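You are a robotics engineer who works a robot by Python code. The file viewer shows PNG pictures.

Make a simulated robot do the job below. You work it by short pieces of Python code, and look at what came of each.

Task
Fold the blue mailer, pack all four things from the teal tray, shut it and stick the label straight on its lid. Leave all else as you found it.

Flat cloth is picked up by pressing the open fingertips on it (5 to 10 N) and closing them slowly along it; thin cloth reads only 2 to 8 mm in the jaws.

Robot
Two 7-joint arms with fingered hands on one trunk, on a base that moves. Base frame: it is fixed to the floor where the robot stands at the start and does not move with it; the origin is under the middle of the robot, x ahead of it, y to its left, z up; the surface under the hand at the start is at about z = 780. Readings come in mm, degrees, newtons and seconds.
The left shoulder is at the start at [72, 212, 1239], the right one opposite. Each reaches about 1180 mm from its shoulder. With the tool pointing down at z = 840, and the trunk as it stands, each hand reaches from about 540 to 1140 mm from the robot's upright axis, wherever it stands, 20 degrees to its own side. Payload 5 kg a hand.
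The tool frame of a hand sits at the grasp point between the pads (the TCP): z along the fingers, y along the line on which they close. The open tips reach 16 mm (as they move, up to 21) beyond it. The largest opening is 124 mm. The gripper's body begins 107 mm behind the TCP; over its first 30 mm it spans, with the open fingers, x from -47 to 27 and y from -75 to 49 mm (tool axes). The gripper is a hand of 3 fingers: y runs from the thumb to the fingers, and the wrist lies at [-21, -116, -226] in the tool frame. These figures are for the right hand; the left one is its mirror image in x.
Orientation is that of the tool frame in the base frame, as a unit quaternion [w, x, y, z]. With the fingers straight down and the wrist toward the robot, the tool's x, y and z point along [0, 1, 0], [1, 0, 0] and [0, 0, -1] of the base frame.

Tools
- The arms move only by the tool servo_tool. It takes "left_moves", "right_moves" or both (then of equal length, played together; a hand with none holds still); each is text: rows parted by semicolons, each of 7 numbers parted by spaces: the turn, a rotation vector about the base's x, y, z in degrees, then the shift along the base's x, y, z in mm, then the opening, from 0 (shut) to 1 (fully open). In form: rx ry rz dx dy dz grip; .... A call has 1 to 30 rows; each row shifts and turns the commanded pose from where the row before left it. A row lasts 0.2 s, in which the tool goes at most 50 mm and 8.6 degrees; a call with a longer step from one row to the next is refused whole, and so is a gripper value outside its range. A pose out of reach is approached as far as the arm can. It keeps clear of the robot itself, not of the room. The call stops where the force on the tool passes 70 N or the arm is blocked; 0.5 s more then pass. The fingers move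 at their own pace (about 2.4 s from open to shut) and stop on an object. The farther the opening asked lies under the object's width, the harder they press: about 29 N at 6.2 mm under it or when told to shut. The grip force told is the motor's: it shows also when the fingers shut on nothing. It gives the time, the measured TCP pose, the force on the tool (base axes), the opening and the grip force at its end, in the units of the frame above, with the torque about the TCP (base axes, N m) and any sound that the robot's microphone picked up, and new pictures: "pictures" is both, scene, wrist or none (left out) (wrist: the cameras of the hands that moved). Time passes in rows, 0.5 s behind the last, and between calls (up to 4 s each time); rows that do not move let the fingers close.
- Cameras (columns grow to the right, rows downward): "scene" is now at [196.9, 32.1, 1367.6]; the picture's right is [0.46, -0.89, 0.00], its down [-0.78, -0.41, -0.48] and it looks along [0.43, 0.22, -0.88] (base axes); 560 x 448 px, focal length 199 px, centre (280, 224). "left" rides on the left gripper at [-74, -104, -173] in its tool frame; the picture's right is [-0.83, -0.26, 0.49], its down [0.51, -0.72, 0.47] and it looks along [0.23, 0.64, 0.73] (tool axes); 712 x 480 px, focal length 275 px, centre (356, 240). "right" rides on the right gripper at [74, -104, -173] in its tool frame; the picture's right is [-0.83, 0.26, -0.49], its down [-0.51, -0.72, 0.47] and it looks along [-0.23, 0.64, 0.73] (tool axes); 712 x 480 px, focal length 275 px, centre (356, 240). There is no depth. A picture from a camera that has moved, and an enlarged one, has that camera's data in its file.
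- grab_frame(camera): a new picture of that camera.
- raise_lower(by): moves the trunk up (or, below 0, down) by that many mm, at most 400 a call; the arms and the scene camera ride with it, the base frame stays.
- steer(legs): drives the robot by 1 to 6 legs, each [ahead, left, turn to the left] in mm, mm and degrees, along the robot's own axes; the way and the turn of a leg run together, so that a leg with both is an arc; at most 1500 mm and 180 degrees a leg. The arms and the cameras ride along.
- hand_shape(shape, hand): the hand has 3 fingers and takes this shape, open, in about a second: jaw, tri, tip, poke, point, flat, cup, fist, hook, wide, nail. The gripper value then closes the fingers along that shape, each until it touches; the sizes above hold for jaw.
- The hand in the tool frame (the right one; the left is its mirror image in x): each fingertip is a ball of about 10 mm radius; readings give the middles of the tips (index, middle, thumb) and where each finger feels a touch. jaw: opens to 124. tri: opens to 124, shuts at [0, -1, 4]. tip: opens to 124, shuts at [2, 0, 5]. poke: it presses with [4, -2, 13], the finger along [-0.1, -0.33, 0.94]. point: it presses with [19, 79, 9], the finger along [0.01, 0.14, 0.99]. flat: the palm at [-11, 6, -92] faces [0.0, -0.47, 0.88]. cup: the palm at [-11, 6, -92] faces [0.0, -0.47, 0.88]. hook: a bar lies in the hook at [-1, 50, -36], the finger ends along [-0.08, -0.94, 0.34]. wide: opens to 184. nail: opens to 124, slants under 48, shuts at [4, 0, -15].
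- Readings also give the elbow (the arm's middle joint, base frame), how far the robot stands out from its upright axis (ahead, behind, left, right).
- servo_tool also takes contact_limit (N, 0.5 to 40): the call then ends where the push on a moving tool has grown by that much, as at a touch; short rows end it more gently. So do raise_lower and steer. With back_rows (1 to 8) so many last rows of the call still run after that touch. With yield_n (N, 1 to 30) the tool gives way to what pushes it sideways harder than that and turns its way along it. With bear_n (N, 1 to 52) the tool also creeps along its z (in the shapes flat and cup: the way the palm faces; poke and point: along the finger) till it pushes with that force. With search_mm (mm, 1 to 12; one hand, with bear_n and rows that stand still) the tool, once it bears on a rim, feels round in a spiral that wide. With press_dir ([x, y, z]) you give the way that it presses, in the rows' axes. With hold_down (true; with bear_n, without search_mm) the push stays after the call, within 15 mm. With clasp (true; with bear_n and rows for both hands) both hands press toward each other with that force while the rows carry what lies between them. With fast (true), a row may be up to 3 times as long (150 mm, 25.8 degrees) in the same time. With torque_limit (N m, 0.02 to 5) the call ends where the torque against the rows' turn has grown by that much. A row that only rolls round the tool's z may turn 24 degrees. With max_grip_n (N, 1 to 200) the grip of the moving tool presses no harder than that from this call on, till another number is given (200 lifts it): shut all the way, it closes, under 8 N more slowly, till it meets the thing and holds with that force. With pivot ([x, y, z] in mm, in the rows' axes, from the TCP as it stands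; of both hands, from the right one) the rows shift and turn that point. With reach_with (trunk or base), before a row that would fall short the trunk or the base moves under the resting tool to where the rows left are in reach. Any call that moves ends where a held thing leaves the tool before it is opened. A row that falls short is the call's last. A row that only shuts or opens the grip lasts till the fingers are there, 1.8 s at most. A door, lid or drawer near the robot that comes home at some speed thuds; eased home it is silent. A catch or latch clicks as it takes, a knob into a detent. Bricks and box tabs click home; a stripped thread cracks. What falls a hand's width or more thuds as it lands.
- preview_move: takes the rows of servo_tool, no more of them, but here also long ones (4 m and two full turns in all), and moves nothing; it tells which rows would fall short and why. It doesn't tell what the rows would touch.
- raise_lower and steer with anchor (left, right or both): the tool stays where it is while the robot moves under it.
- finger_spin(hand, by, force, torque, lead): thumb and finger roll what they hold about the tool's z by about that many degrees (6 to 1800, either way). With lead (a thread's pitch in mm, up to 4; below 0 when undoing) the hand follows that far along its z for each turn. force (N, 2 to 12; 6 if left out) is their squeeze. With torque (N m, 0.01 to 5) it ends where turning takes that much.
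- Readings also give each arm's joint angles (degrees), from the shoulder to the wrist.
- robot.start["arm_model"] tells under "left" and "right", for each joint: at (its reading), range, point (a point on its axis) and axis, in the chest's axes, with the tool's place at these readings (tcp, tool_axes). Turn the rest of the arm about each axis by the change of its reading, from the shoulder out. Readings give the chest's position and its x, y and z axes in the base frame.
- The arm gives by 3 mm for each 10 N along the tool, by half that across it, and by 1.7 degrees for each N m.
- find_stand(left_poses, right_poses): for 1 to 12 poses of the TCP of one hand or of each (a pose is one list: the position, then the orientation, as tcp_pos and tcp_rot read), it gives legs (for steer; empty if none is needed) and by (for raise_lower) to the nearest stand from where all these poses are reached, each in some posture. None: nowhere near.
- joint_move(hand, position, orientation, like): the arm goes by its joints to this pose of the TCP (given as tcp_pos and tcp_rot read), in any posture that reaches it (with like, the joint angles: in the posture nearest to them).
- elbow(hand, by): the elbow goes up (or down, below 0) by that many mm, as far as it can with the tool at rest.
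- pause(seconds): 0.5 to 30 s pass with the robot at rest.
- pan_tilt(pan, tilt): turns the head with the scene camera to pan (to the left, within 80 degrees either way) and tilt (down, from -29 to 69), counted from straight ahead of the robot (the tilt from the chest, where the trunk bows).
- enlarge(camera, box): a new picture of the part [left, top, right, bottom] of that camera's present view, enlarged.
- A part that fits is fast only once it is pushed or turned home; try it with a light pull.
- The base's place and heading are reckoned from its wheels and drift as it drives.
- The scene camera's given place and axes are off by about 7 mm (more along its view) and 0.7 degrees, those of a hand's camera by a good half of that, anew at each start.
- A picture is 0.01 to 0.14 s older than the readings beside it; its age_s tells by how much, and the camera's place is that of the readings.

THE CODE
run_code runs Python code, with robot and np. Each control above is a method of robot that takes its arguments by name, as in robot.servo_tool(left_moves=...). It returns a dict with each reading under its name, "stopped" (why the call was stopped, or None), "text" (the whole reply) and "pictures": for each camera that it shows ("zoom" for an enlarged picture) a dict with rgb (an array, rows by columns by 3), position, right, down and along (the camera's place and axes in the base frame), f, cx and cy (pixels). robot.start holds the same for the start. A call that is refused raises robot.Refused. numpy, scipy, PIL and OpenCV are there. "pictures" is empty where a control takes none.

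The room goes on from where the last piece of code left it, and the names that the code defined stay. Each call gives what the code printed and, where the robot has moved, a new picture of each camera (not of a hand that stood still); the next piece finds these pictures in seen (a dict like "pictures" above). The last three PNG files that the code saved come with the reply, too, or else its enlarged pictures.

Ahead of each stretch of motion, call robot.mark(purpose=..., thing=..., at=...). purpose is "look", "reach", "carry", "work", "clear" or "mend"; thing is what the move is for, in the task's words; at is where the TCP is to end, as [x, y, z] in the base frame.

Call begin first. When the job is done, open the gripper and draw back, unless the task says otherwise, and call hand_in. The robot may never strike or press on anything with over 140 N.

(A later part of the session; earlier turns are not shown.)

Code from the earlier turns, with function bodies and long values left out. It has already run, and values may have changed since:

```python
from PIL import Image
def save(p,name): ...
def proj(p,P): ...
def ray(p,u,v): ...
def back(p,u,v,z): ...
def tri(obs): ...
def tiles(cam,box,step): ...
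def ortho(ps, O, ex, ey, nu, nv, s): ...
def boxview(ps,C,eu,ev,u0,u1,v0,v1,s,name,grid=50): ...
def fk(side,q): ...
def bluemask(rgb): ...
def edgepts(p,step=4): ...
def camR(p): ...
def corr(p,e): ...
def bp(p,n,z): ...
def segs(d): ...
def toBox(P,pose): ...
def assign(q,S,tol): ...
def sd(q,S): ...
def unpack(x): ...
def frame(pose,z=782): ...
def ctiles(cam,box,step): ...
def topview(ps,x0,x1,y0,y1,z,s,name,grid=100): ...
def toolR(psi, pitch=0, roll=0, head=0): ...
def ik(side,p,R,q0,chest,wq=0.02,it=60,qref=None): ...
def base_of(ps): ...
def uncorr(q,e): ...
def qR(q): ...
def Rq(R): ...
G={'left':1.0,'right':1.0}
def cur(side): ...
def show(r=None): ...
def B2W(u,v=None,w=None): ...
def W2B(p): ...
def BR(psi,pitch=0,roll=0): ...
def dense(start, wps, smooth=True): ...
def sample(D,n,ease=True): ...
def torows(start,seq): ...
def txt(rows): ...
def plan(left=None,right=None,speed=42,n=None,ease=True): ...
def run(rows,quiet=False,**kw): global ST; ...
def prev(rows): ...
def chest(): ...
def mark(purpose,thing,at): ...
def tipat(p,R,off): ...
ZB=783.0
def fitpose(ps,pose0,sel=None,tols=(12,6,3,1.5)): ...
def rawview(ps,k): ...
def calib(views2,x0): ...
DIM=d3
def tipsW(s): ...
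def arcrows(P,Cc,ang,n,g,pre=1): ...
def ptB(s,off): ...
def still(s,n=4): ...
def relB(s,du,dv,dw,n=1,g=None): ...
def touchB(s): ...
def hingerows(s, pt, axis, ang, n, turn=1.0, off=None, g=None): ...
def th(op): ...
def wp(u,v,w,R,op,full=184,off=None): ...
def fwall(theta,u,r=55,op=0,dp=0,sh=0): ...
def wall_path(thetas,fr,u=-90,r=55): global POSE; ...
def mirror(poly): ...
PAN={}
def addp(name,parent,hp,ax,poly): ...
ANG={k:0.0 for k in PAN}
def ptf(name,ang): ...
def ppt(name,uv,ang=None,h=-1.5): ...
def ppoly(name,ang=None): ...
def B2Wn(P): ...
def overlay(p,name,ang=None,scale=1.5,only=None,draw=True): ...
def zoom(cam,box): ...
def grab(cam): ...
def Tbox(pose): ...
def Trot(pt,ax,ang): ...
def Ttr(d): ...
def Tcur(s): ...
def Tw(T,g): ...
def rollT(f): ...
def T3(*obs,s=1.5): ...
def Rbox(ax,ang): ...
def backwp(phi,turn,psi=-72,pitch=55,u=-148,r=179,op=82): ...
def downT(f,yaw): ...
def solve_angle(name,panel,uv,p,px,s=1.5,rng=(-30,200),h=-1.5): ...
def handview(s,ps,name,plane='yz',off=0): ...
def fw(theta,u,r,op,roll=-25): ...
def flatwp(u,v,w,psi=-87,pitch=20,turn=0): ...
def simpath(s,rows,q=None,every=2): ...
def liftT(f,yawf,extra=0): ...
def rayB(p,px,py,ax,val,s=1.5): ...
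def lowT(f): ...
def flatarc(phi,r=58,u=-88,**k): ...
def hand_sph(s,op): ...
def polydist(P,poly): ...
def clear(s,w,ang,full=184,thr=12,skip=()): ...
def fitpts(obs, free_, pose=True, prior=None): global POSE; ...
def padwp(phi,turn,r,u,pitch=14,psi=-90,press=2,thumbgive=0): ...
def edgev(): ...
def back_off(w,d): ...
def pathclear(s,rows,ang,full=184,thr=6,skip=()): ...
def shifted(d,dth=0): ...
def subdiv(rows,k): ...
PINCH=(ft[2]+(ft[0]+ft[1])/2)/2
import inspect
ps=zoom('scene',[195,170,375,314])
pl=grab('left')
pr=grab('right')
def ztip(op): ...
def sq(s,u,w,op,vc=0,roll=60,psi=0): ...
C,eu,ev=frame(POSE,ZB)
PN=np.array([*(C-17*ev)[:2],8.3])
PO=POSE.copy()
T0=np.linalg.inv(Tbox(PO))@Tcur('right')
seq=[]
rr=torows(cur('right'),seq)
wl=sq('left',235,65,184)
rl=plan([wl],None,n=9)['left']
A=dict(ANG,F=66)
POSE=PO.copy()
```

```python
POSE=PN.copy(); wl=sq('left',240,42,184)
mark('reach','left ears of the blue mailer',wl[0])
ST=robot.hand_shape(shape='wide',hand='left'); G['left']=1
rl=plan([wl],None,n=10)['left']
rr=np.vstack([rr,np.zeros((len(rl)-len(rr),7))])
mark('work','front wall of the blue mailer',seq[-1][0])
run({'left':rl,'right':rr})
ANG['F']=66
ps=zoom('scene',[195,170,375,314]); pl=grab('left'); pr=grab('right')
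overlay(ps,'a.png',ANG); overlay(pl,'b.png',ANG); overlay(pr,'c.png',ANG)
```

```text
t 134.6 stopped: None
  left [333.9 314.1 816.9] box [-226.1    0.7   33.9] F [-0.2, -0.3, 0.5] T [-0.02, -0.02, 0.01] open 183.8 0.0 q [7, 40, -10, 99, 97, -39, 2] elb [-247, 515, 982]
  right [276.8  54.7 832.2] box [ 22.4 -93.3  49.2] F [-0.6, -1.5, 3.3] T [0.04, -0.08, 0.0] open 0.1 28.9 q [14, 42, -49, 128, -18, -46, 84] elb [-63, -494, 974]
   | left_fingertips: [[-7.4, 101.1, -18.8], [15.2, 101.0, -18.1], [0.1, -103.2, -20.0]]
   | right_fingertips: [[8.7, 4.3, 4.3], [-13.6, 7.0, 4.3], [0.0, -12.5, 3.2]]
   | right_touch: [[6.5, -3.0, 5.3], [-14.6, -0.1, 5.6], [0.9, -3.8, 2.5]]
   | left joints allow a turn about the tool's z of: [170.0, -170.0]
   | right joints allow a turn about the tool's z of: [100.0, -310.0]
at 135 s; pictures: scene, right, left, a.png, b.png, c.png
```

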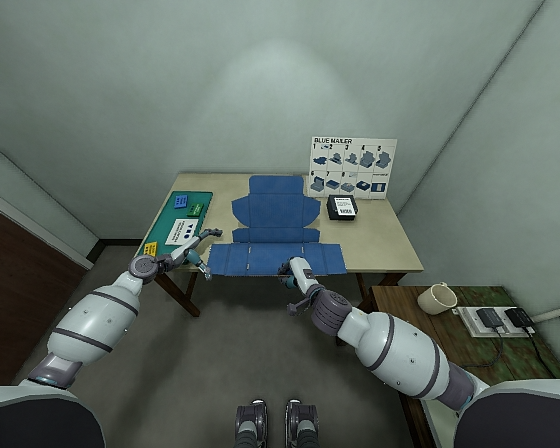

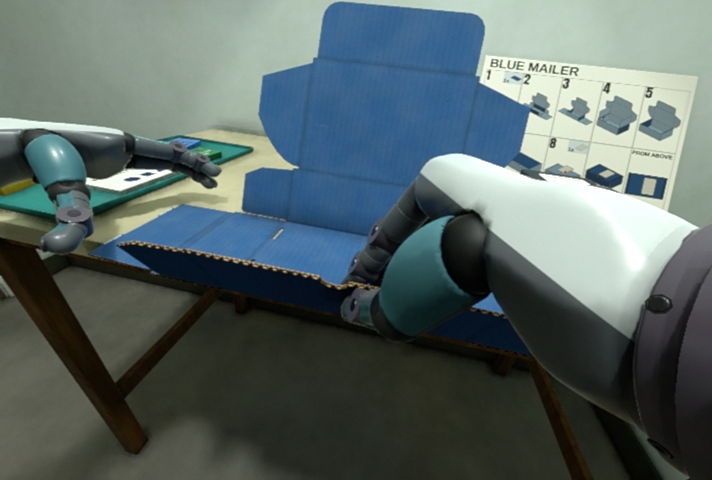

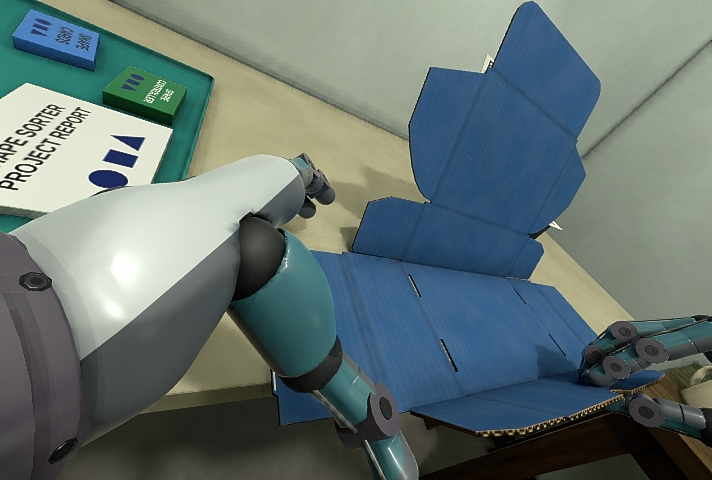

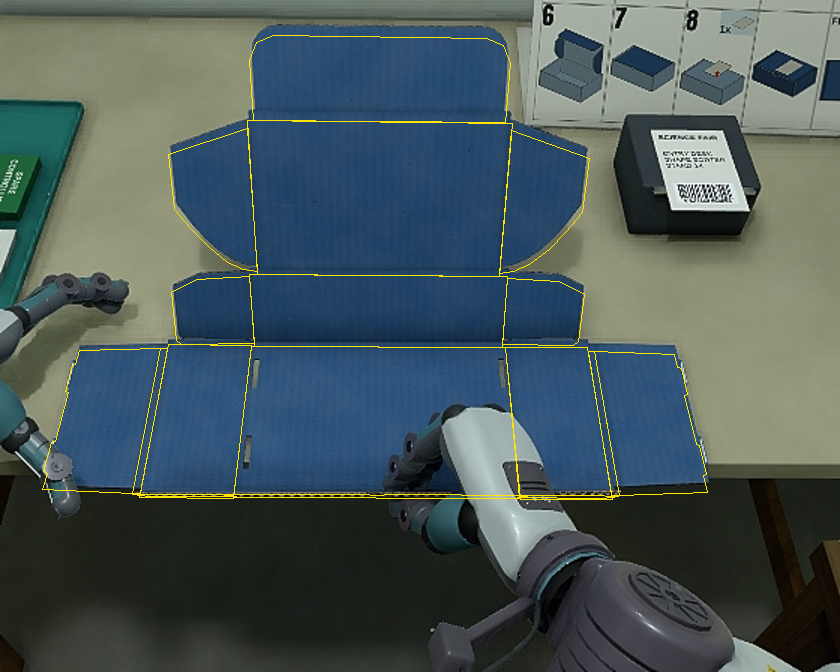

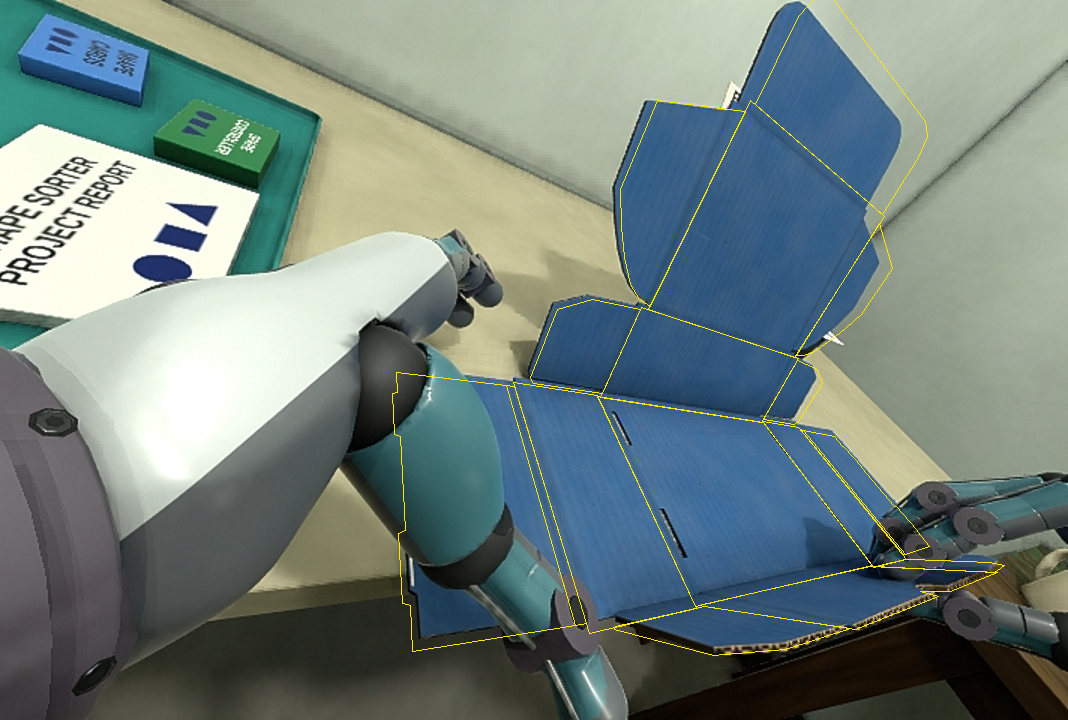

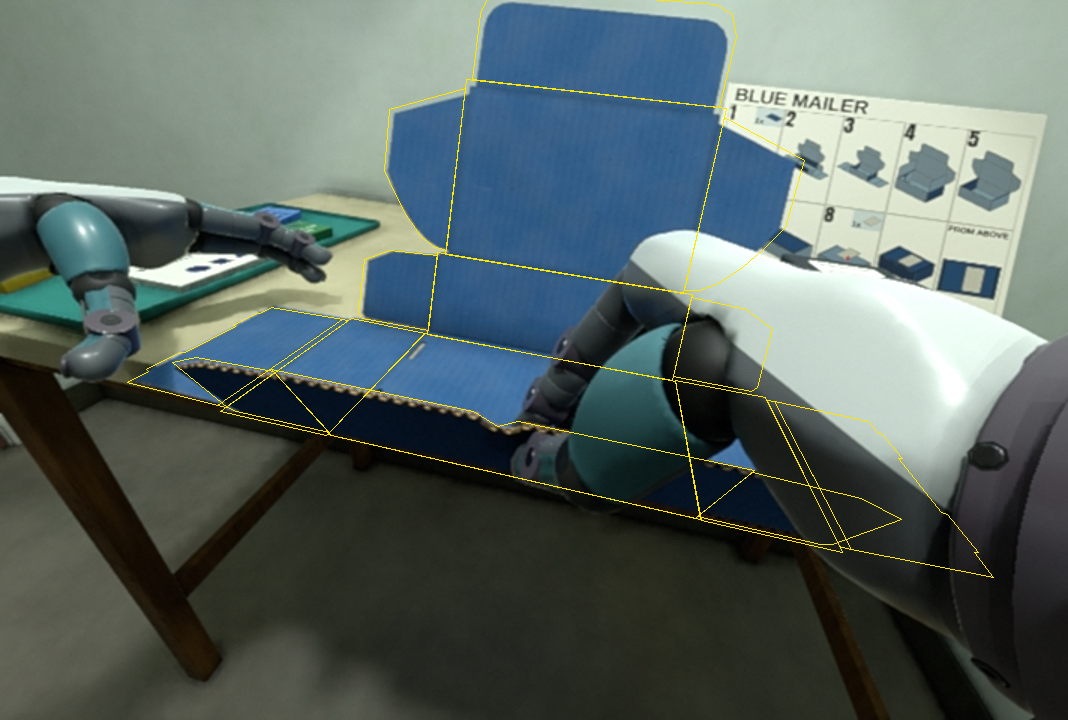

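```python
fitpts([(ps,79,346,'iL',(-280.5,70.4)),(ps,675,346,'iR',(280.5,70.4)),(ps,707,484,'iR',(280.5,-70.4)),
(pl,421,638,'iL',(-280.5,-70.4)),(pl,835,431,'iR',(280.5,70.4)),(pl,551,302,'eBL',(-189,136)),(pl,715,654,'eFL',(-189,-136)),
(pr,274,309,'iL',(-280.5,70.4)),(pr,131,381,'iL',(-280.5,-70.4)),(pr,179,366,'eFL',(-189,-136)),(pr,367,260,'eBL',(-189,136)),(ps,172,286,'eBL',(-189,136)),(ps,583,288,'eBR',(189,136)),(ps,248,112,'lid',(-109.5,303)),(ps,511,114,'lid',(109.5,303))],['F','B','lid'])
edgev()
print(T3((pl,551,302),(pr,367,260),(ps,172,286)),ppt('eBL',(-189,136)).round(1))
print(T3((pl,715,654),(pr,179,366)),ppt('eFL',(-189,-136)).round(1))
print('tips',[W2B(t).round(1) for t in tipsW('left')], ptB('right',PINCH))
for w in (26,30,34):
  for u in (205,195,185,175): print(w,u,clear('left',sq('left',u,w,184,vc=1,roll=65),ANG,thr=4))
```

```text
pose [371.2  90.    8.8] {'F': 62.7, 'B': 64.5, 'lid': 3.8} res [2.1 1.4 0.6 2.  8.3 1.5 0.7 3.  2.2 1.3 1.5 1.3 1.7 0.7 1.3]
edge v [-43. -45. -47.]
(array([-190.5,  101. ,   53.1]), array([0.6, 1.2, 0.6])) [-189.    99.6   53.5]
(array([-187.9, -103.8,   51.3]), array([0., 0.])) [-189.  -103.6   51.6]
tips [array([-239.2,   98.7,   49.6]), array([-249.9,   98.6,   29.7]), array([-245.1, -105.6,   43.9])] [ 19.13782374 -99.8829143   44.59431854]
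26 205 []
26 195 [(0, 'Ttip', 'eFL'), (1, 'Itip', 'eBL')]
26 185 [(-5, 'Idip', 'eBL'), (-1, 'Ttip', 'eFL'), (1, 'Itip', 'eBL'), (1, 'Tip', 'eFL')]
26 175 [(-9, 'Idip', 'eBL'), (-9, 'Tip', 'eFL'), (-1, 'Ttip', 'eFL'), (0, 'Itip', 'eBL')]
30 205 []
30 195 [(-1, 'Itip', 'eBL'), (-1, 'Ttip', 'eFL')]
30 185 [(-5, 'Idip', 'eBL'), (-3, 'Ttip', 'eFL'), (-1, 'Itip', 'eBL'), (1, 'Tip', 'eFL')]
30 175 [(-10, 'Idip', 'eBL'), (-8, 'Tip', 'eFL'), (-3, 'Ttip', 'eFL'), (-1, 'Itip', 'eBL'), (3, 'Mdip', 'eBL')]
34 205 []
34 195 [(-2, 'Itip', 'eBL'), (-2, 'Ttip', 'eFL')]
34 185 [(-6, 'Idip', 'eBL'), (-5, 'Ttip', 'eFL'), (-3, 'Itip', 'eBL'), (2, 'Tip', 'eFL')]
34 175 [(-12, 'Idip', 'eBL'), (-7, 'Tip', 'eFL'), (-5, 'Ttip', 'eFL'), (-3, 'Itip', 'eBL'), (2, 'Mdip', 'eBL')]
at 135 s; pictures: none, as the robot has not moved
```

```python
w1=sq('left',208,25,184,vc=2.5,roll=63); w2=sq('left',180,25,184,vc=2.5,roll=63); w3=sq('left',176,28,166,vc=2,roll=63)
mark('reach','left ears of the blue mailer',w3[0])
r=plan([w1,w2,w3],None,speed=14); 
r['left']=np.vstack([r['left'],still('left',1)['left']]); r['left'][-1,6]=r['left'][-2,6]
print(len(r['left'])); run(r)
print('tips',[W2B(t).round(1) for t in tipsW('left')])
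ps=zoom('scene',[195,170,375,314]); pl=grab('left'); pr=grab('right')
overlay(ps,'a.png',ANG); overlay(pr,'c.png',ANG)
```

```text
11
t 137.3 stopped: None
  left [347.8 254.3 807. ] box [-166.     2.1   24. ] F [1.1, 6.5, -0.9] T [-0.09, 0.02, -0.36] open 171.2 4.8 q [9, 36, -14, 99, 94, -37, 4] elb [-233, 485, 956]
  right [277.   53.  831.6] box [ 22.1 -98.7  48.6] F [-2.0, -6.7, 2.5] T [-0.02, -0.02, 0.03] open 0.1 29.3 q [14, 42, -49, 128, -18, -46, 84] elb [-65, -498, 978]
   | left_fingertips: [[-8.0, 91.7, -10.4], [14.9, 94.4, -12.2], [2.0, -91.7, -10.9]]
   | left_touch: [[-14.8, 80.4, -29.4], -, [-2.4, -70.9, -19.9]]
   | right_fingertips: [[8.7, 4.3, 4.3], [-15.0, 5.8, 4.5], [0.0, -13.7, 2.8]]
   | right_touch: [[7.2, -2.9, 4.5], [-14.6, -1.1, 5.0], [-0.4, -5.7, 2.8]]
   | left joints allow a turn about the tool's z of: [170.0, -160.0]
tips [array([-170.4,   93.8,   35.9]), array([-182.4,   96.7,   16.3]), array([-177.7,  -89.5,   27.2])]
at 138 s; pictures: scene, left, a.png, c.png
```

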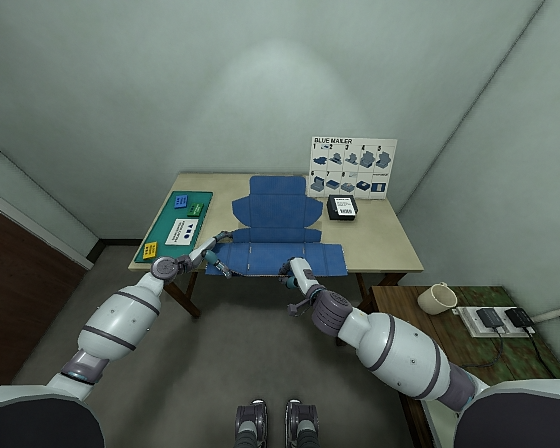

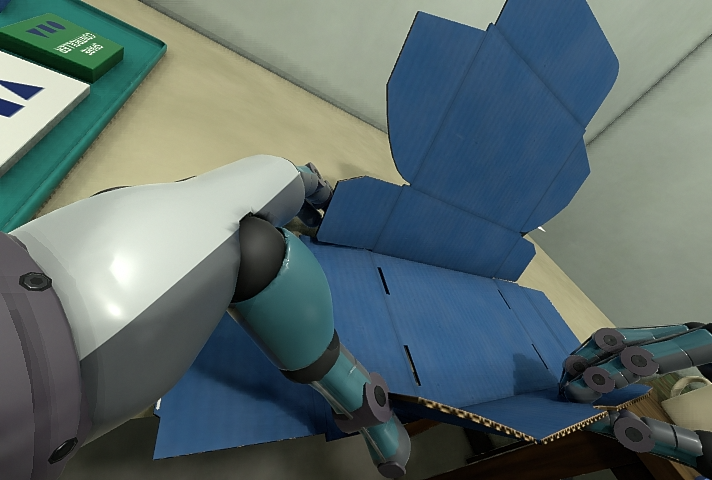

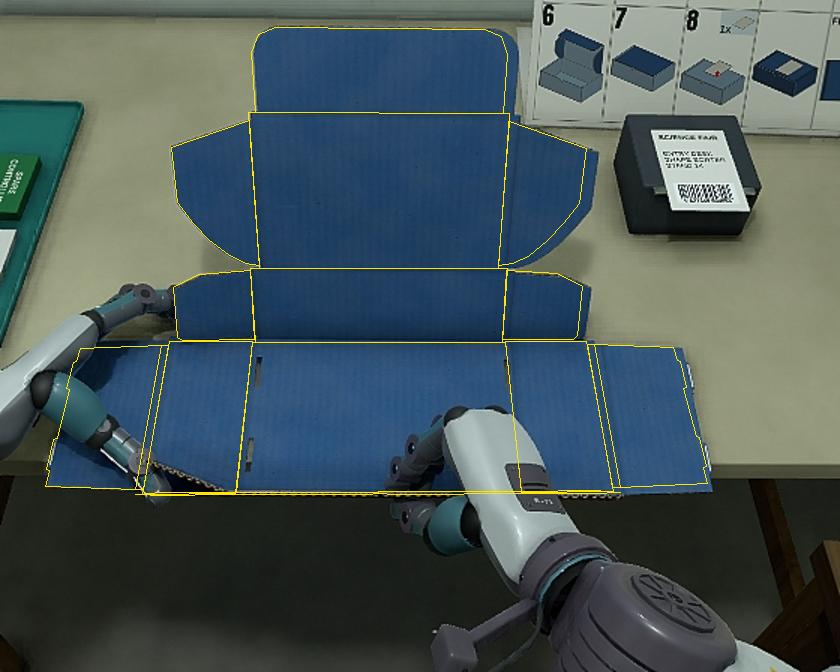

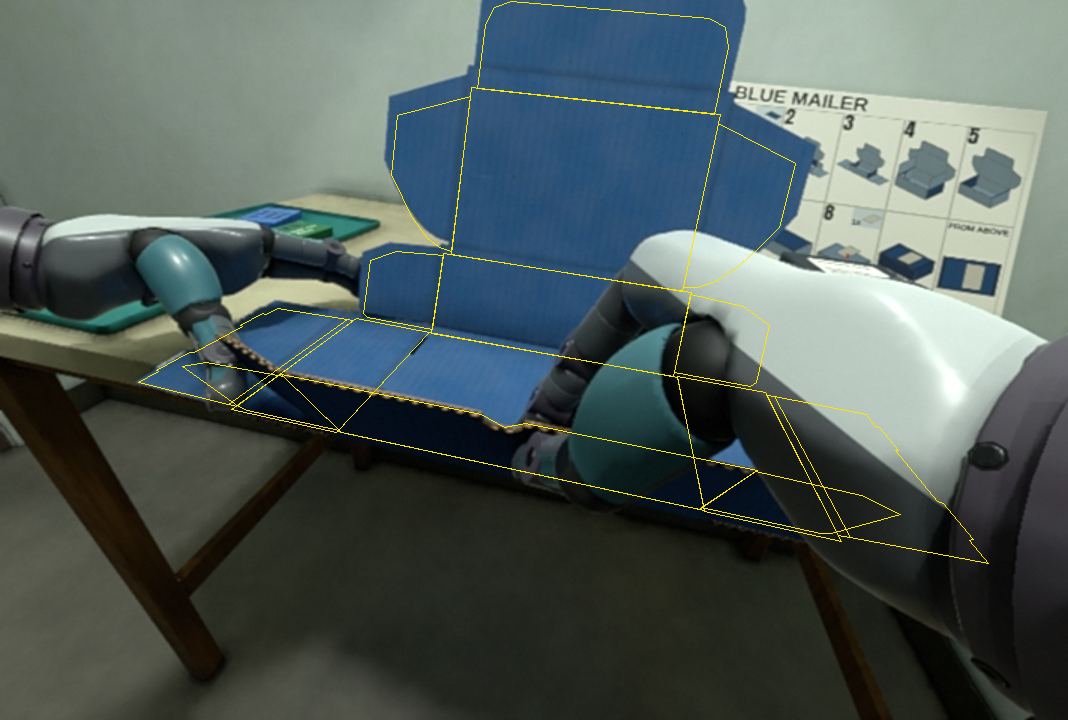

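```python
touchB('left')
r=np.vstack([relB('left',-6,0,0,1,g=166/184),relB('left',-3,-1,0,1,g=158/184),relB('left',0,-1,0,1,g=150/184),relB('left',0,0,0,2,g=150/184)])
mark('work','left ears of the blue mailer',cur('left')[0]+r[:,3:6].sum(0))
run({'left':r}); touchB('left')
print('tips',[W2B(t).round(1) for t in tipsW('left')])
ps=zoom('scene',[195,170,375,314]); pl=grab('left'); pr=grab('right')
overlay(ps,'a.png',ANG); overlay(pr,'c.png',ANG)
```

```text
left touch [[-14.8, 80.4, -29.4], None, [-2.4, -70.9, -19.9]]
   -> [-184.4   82.7   50.6]
   -> [-183.5  -68.6   35.2]
t 139.1 stopped: None
  left [344.8 261.1 805.1] box [-173.1    0.2   22.1] F [-1.0, 0.6, 0.0] T [0.0, -0.02, 0.02] open 161.0 12.9 q [8, 36, -13, 99, 94, -37, 4] elb [-235, 488, 960]
  right [275.9  54.7 832.2] box [ 20.3 -99.5  49.2] F [0.3, -1.5, 3.1] T [0.03, -0.08, 0.09] open 0.1 28.7 q [14, 42, -49, 128, -18, -46, 84] elb [-63, -494, 976]
   | left_mean force: [-0.08, 0.43, -0.12]
   | left_fingertips: [[-7.4, 86.2, -7.3], [15.4, 87.9, -7.6], [0.7, -84.6, -5.1]]
   | left_touch: [[-13.6, 77.1, -16.7], -, [-4.2, -70.3, -15.6]]
   | right_mean force: [-0.01, -1.49, 3.24]
   | right_fingertips: [[3.5, 4.6, 3.8], [-15.0, 5.8, 4.5], [-1.4, -12.3, 3.2]]
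   | right_touch: [[3.1, -2.4, 4.3], [-14.5, 0.4, 5.1], [0.1, -4.6, 3.1]]
   | left joints allow a turn about the tool's z of: [170.0, -170.0]
left touch [[-13.6, 77.1, -16.7], None, [-4.2, -70.3, -15.6]]
   -> [-181.5   77.3   41.8]
   -> [-185.3  -70.1   33. ]
tips [array([-176. ,   86.4,   32. ]), array([-186.7,   88.1,   11.8]), array([-178.3,  -84.4,   23.9])]
at 140 s; pictures: scene, left, a.png, c.png
```

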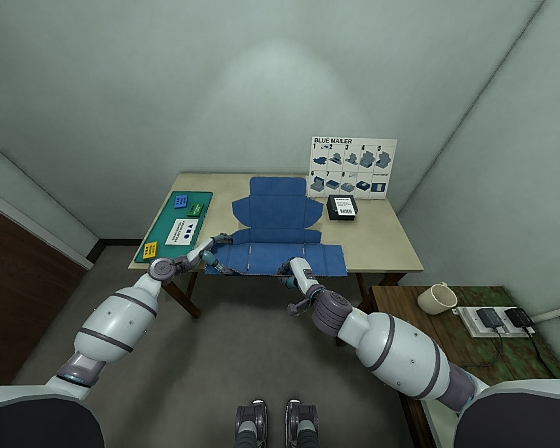

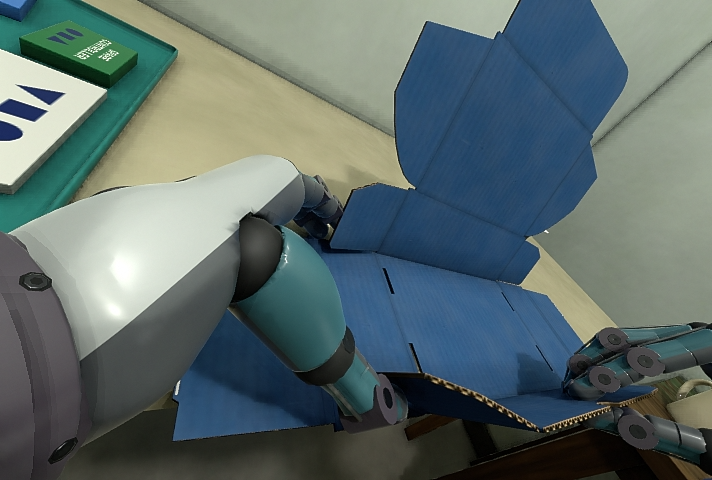

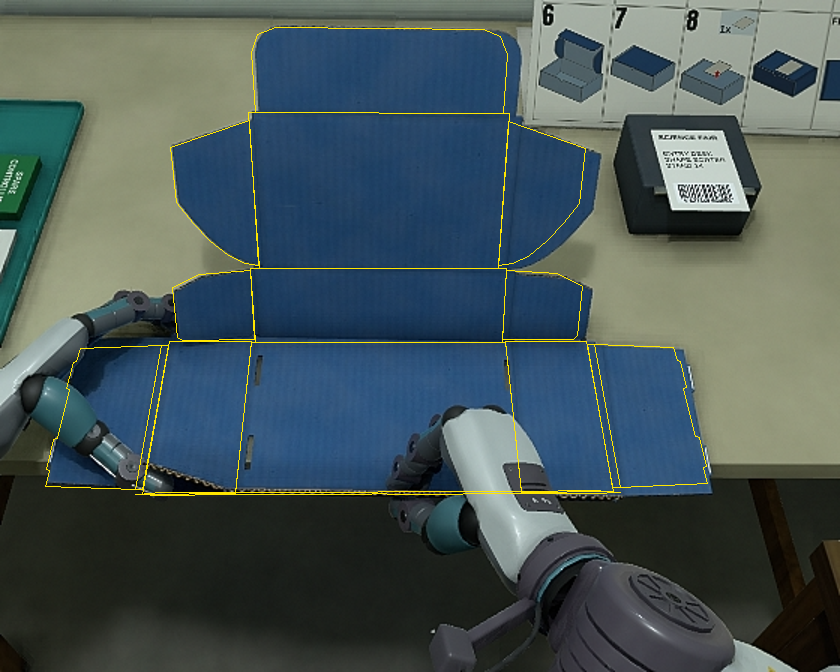

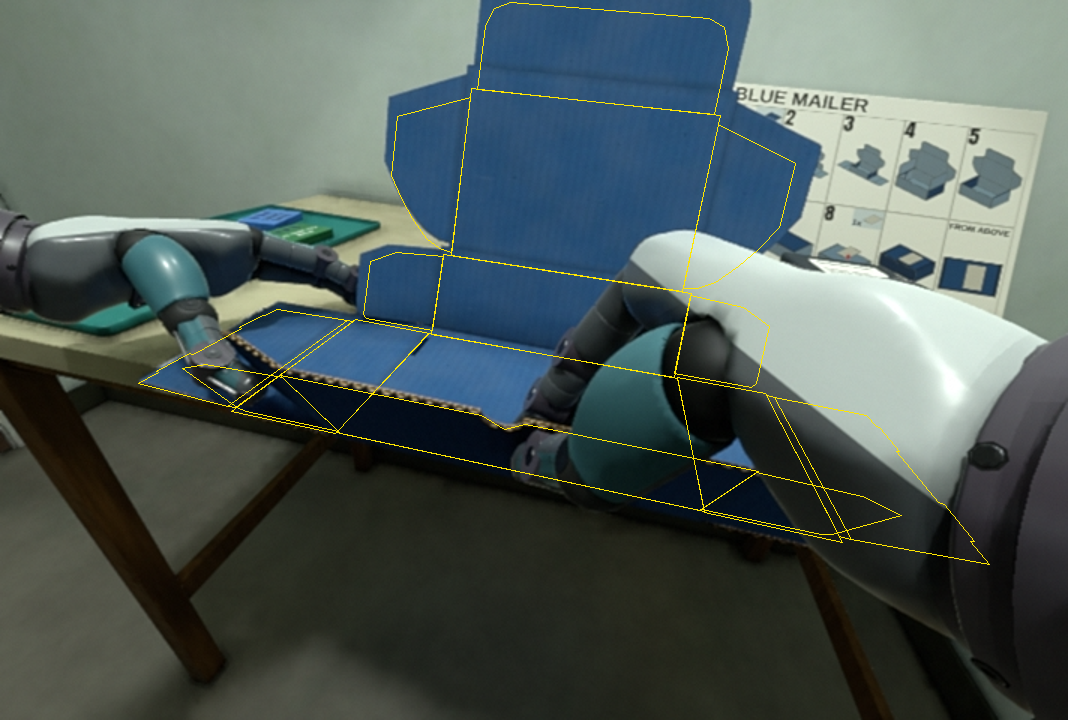

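```python
r=robot.grab_frame(camera='left'); print([k for k in r.keys()]); print(r['text'][:600])
pl=grab('left'); pr=grab('right'); ps=zoom('scene',[195,170,375,314])
overlay(pl,'b.png',ANG,draw=False)
z=zoom('right',[60,150,330,330]); Image.fromarray(z['rgb']).save('c.png')
z2=zoom('scene',[195,215,275,285]); Image.fromarray(z2['rgb']).save('a.png')
```

```text
['stopped', 'text', 'taken', 'pictures']
taken
at 141 s; pictures: b.png, c.png, a.png
```

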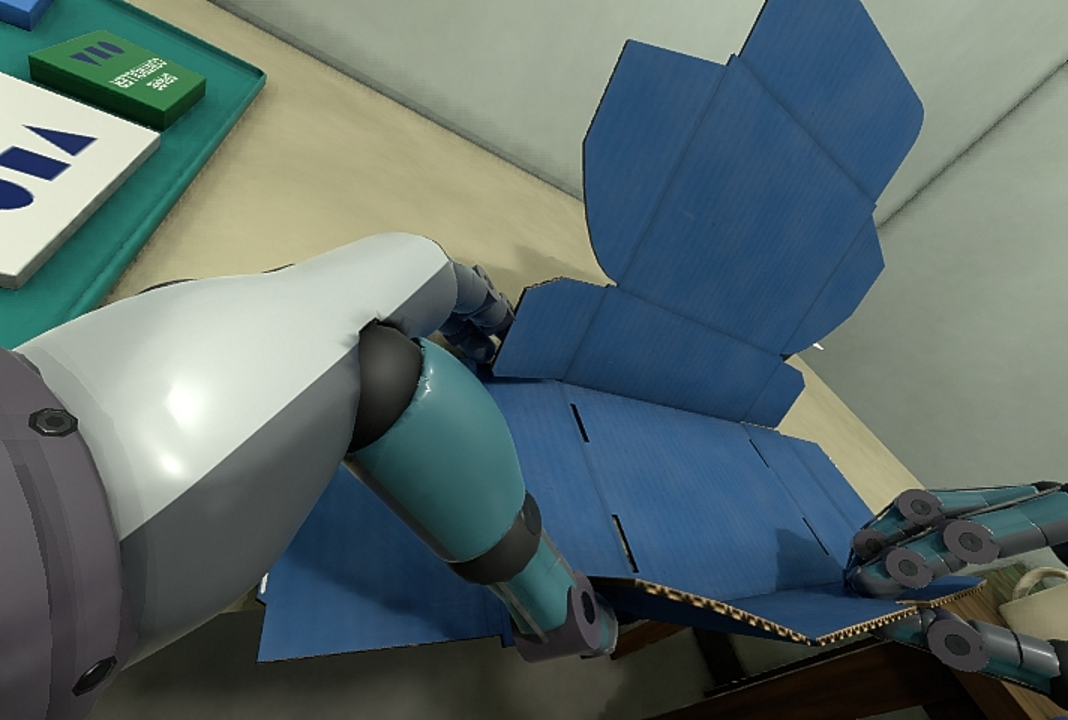

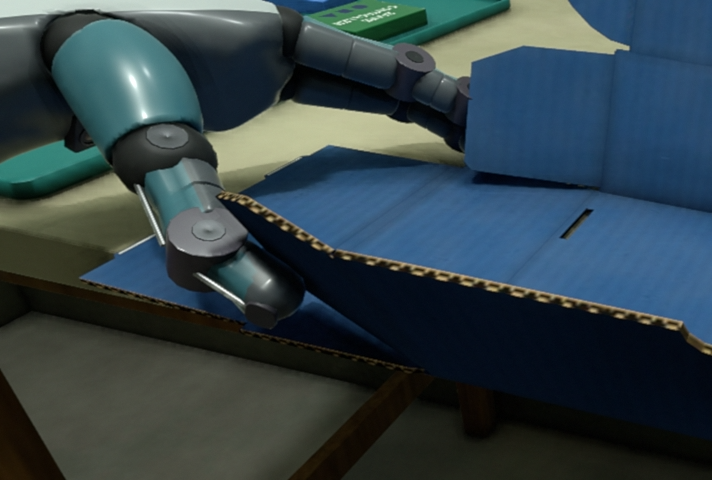

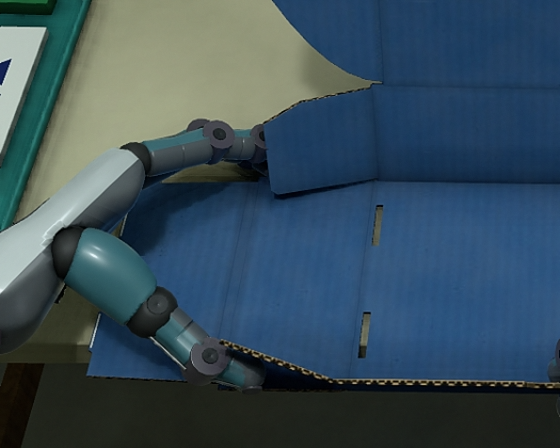

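```python
ANG.update(F=68,B=73,eFL=20,eBL=12)
p,R=cur('right')
a1=(p-3*R[:,2],R,26/184); a2=(p-50*R[:,2],R,50/184)
a3=(B2W(140,-75,125),BR(0,10,45),115/184); a4=sq('right',228,75,175,vc=-3,roll=60); a5=sq('right',225,36,184,vc=0,roll=63)
r=plan(None,[a1,a2,a3,a4,a5],speed=38)
pathclear('right',r['right'],ANG,thr=5); prev(r); simpath('right',r['right'],every=3)
```

```text
row 0 [(0, 'Mtip', 'F'), (2, 'Itip', 'F')]
15 rows: every row is in reach
right fingertips at the last pose, as now bent (base frame): [[407.0, -108.0, 816.0], [411.0, -119.0, 794.0], [391.0, -116.0, 809.0]]
0 [14, 42, -49, 128, -18, -46, 84] 0.0 elb [-63, -495, 975] wr [122, -93, 973]
3 [13, 46, -47, 134, -15, -49, 85] 0.0 elb [-62, -525, 1001] wr [112, -118, 1013]
6 [16, 59, -43, 131, 2, -32, 90] 0.0 elb [-36, -591, 1084] wr [171, -204, 1026]
9 [25, 67, -49, 122, 19, -13, 91] 0.1 elb [-6, -621, 1149] wr [239, -279, 1008]
12 [55, 69, -85, 105, 33, 10, 95] 0.1 elb [70, -612, 1199] wr [314, -341, 948]
14 [53, 64, -85, 98, 34, 16, 95] 0.0 elb [80, -593, 1169] wr [321, -342, 894]
at 141 s; pictures: scene, left
```

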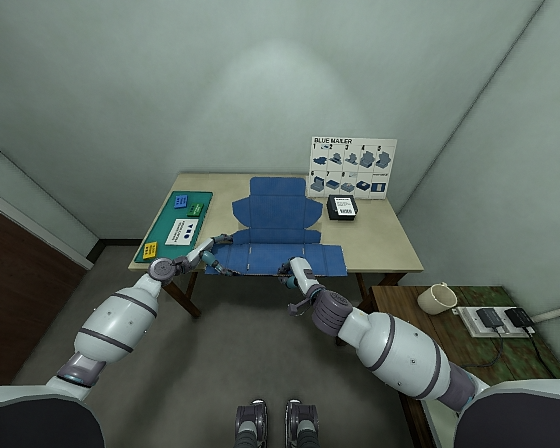

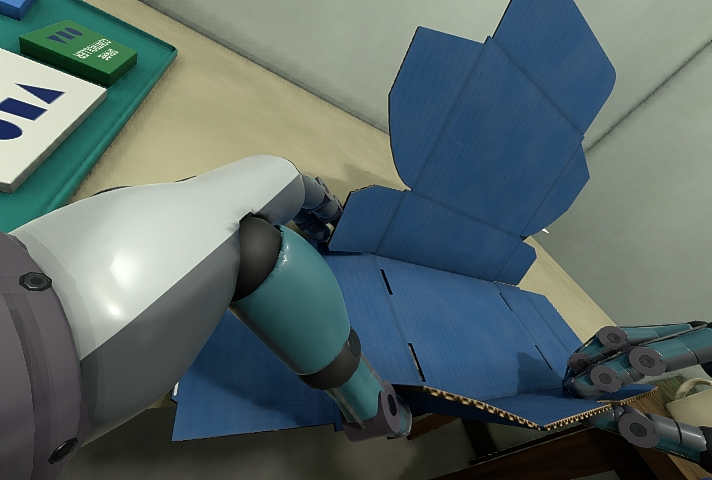

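```python
G['right']=30/184
r=plan(None,[a2,a3,a4,a5],speed=38)
r['right']=np.vstack([[0,0,0,0,0,0,30/184],r['right']])
mark('reach','right ears of the blue mailer',a5[0])
run(r); touchB('left')
ps=zoom('scene',[195,170,375,314]); pl=grab('left'); pr=grab('right')
overlay(ps,'a.png',ANG); overlay(pl,'b.png',ANG); overlay(pr,'c.png',ANG)
```

```text
t 146.1 stopped: None
  left [345.3 261.  805. ] box [-173.     0.6   22. ] F [-0.3, 0.2, 0.1] T [0.0, 0.02, 0.0] open 145.0 0.5 q [8, 36, -13, 99, 94, -36, 4] elb [-237, 486, 961]
  right [ 402.6 -119.2  808.8] box [211.5  -1.   25.8] F [0.0, -0.1, -0.1] T [0.0, 0.0, -0.02] open 84.8 0.0 q [49, 64, -80, 97, 26, 15, 101] elb [70, -593, 1161]
   | left_fingertips: [[-7.7, 79.9, -1.9], [15.0, 83.3, -0.2], [-1.2, -81.2, -4.5]]
   | left_touch: [-, -, [-4.4, -72.2, -4.4]]
   | right_fingertips: [[8.3, 52.5, 6.1], [-14.8, 51.5, 5.1], [-1.1, -53.1, 4.3]]
   | right joints allow a turn about the tool's z of: [200.0, -330.0]
left touch [None, None, [-4.4, -72.2, -4.4]]
   -> [-175.1  -71.6   28. ]
at 147 s; pictures: scene, right, a.png, b.png, c.png
```

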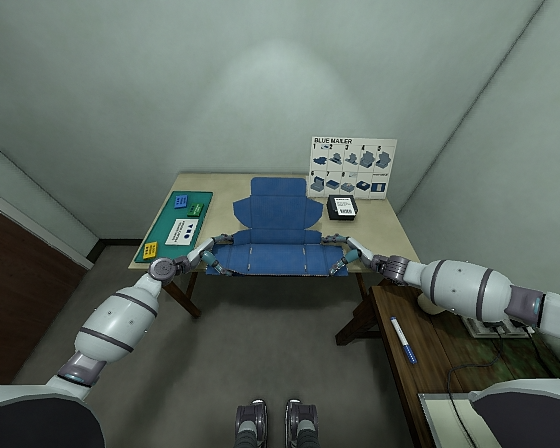

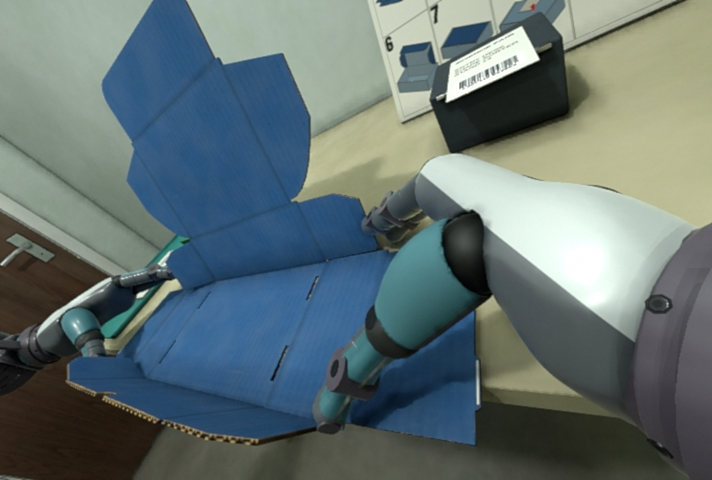

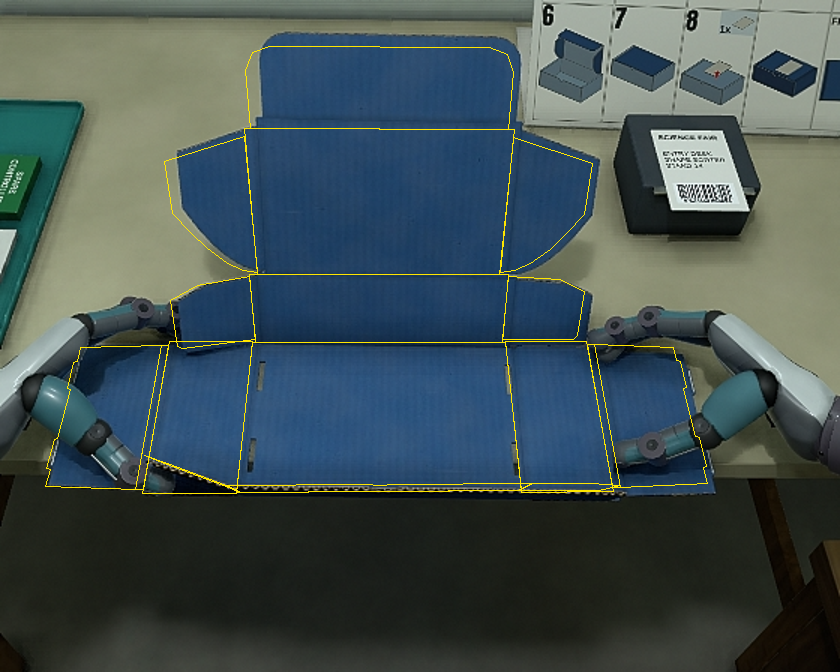

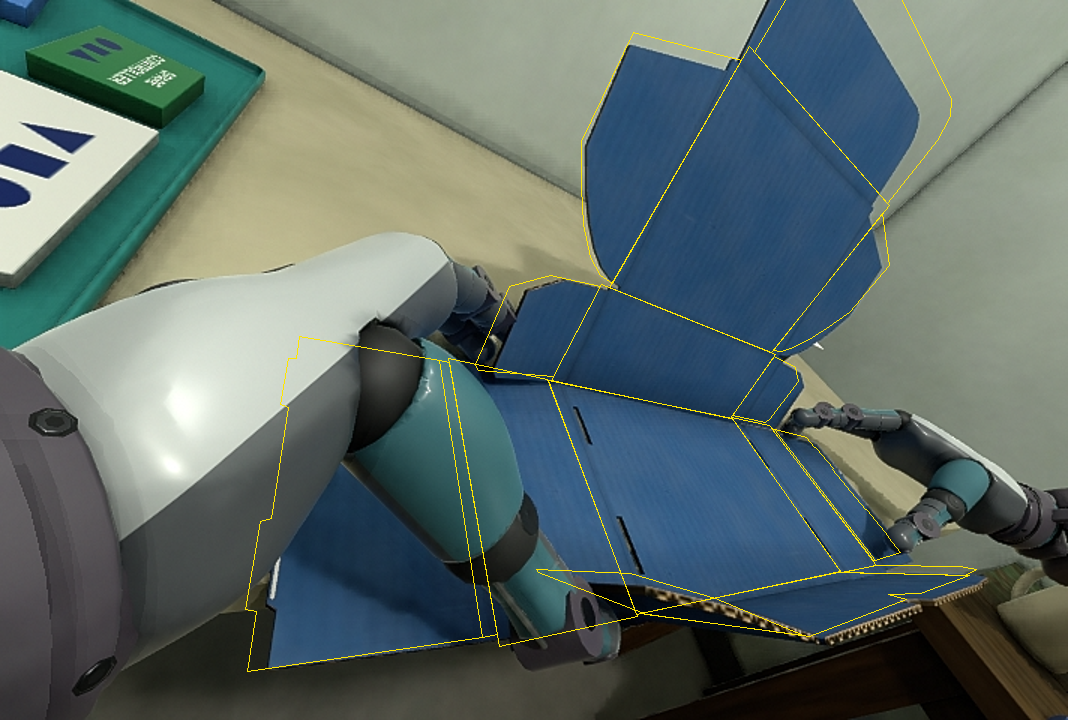

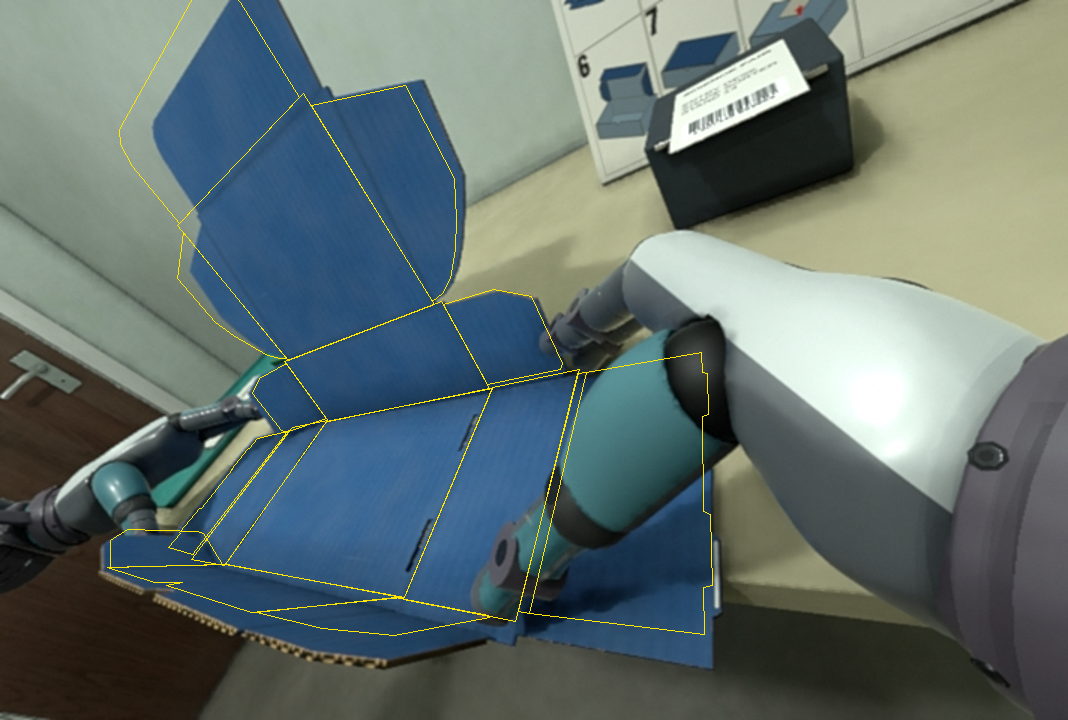

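```python
ST=robot.pause(seconds=0.5); show()
ps=zoom('scene',[195,170,375,314]); pl=grab('left'); pr=grab('right')
overlay(ps,'a.png',ANG,draw=False); overlay(pl,'b.png',ANG,draw=False); overlay(pr,'c.png',ANG,draw=False)
```

```text
t 148.1 stopped: None
  left [345.  260.9 804.7] box [-172.9    0.3   21.7] F [0.2, 0.2, -0.7] T [-0.04, 0.01, 0.0] open 145.0 0.3 q [8, 36, -13, 99, 94, -37, 4] elb [-236, 487, 958]
  right [ 402.3 -117.8  808.6] box [210.1  -1.   25.6] F [0.1, 0.7, -0.1] T [0.02, 0.02, -0.01] open 183.8 0.0 q [49, 64, -80, 98, 26, 15, 101] elb [69, -593, 1161]
   | left_mean force: [-0.19, 0.35, -0.39]
   | left_fingertips: [[-7.7, 79.9, -1.9], [15.0, 83.3, -0.2], [-1.2, -81.2, -4.5]]
   | left_touch: [[-14.9, 70.9, -14.8], -, [-5.4, -71.3, -3.5]]
   | right_mean force: [0.08, 0.06, 0.24]
   | right_fingertips: [[8.5, 101.1, -18.7], [-15.1, 102.5, -17.8], [1.0, -103.3, -19.3]]
at 148 s; pictures: scene, right, a.png, b.png, c.png
```

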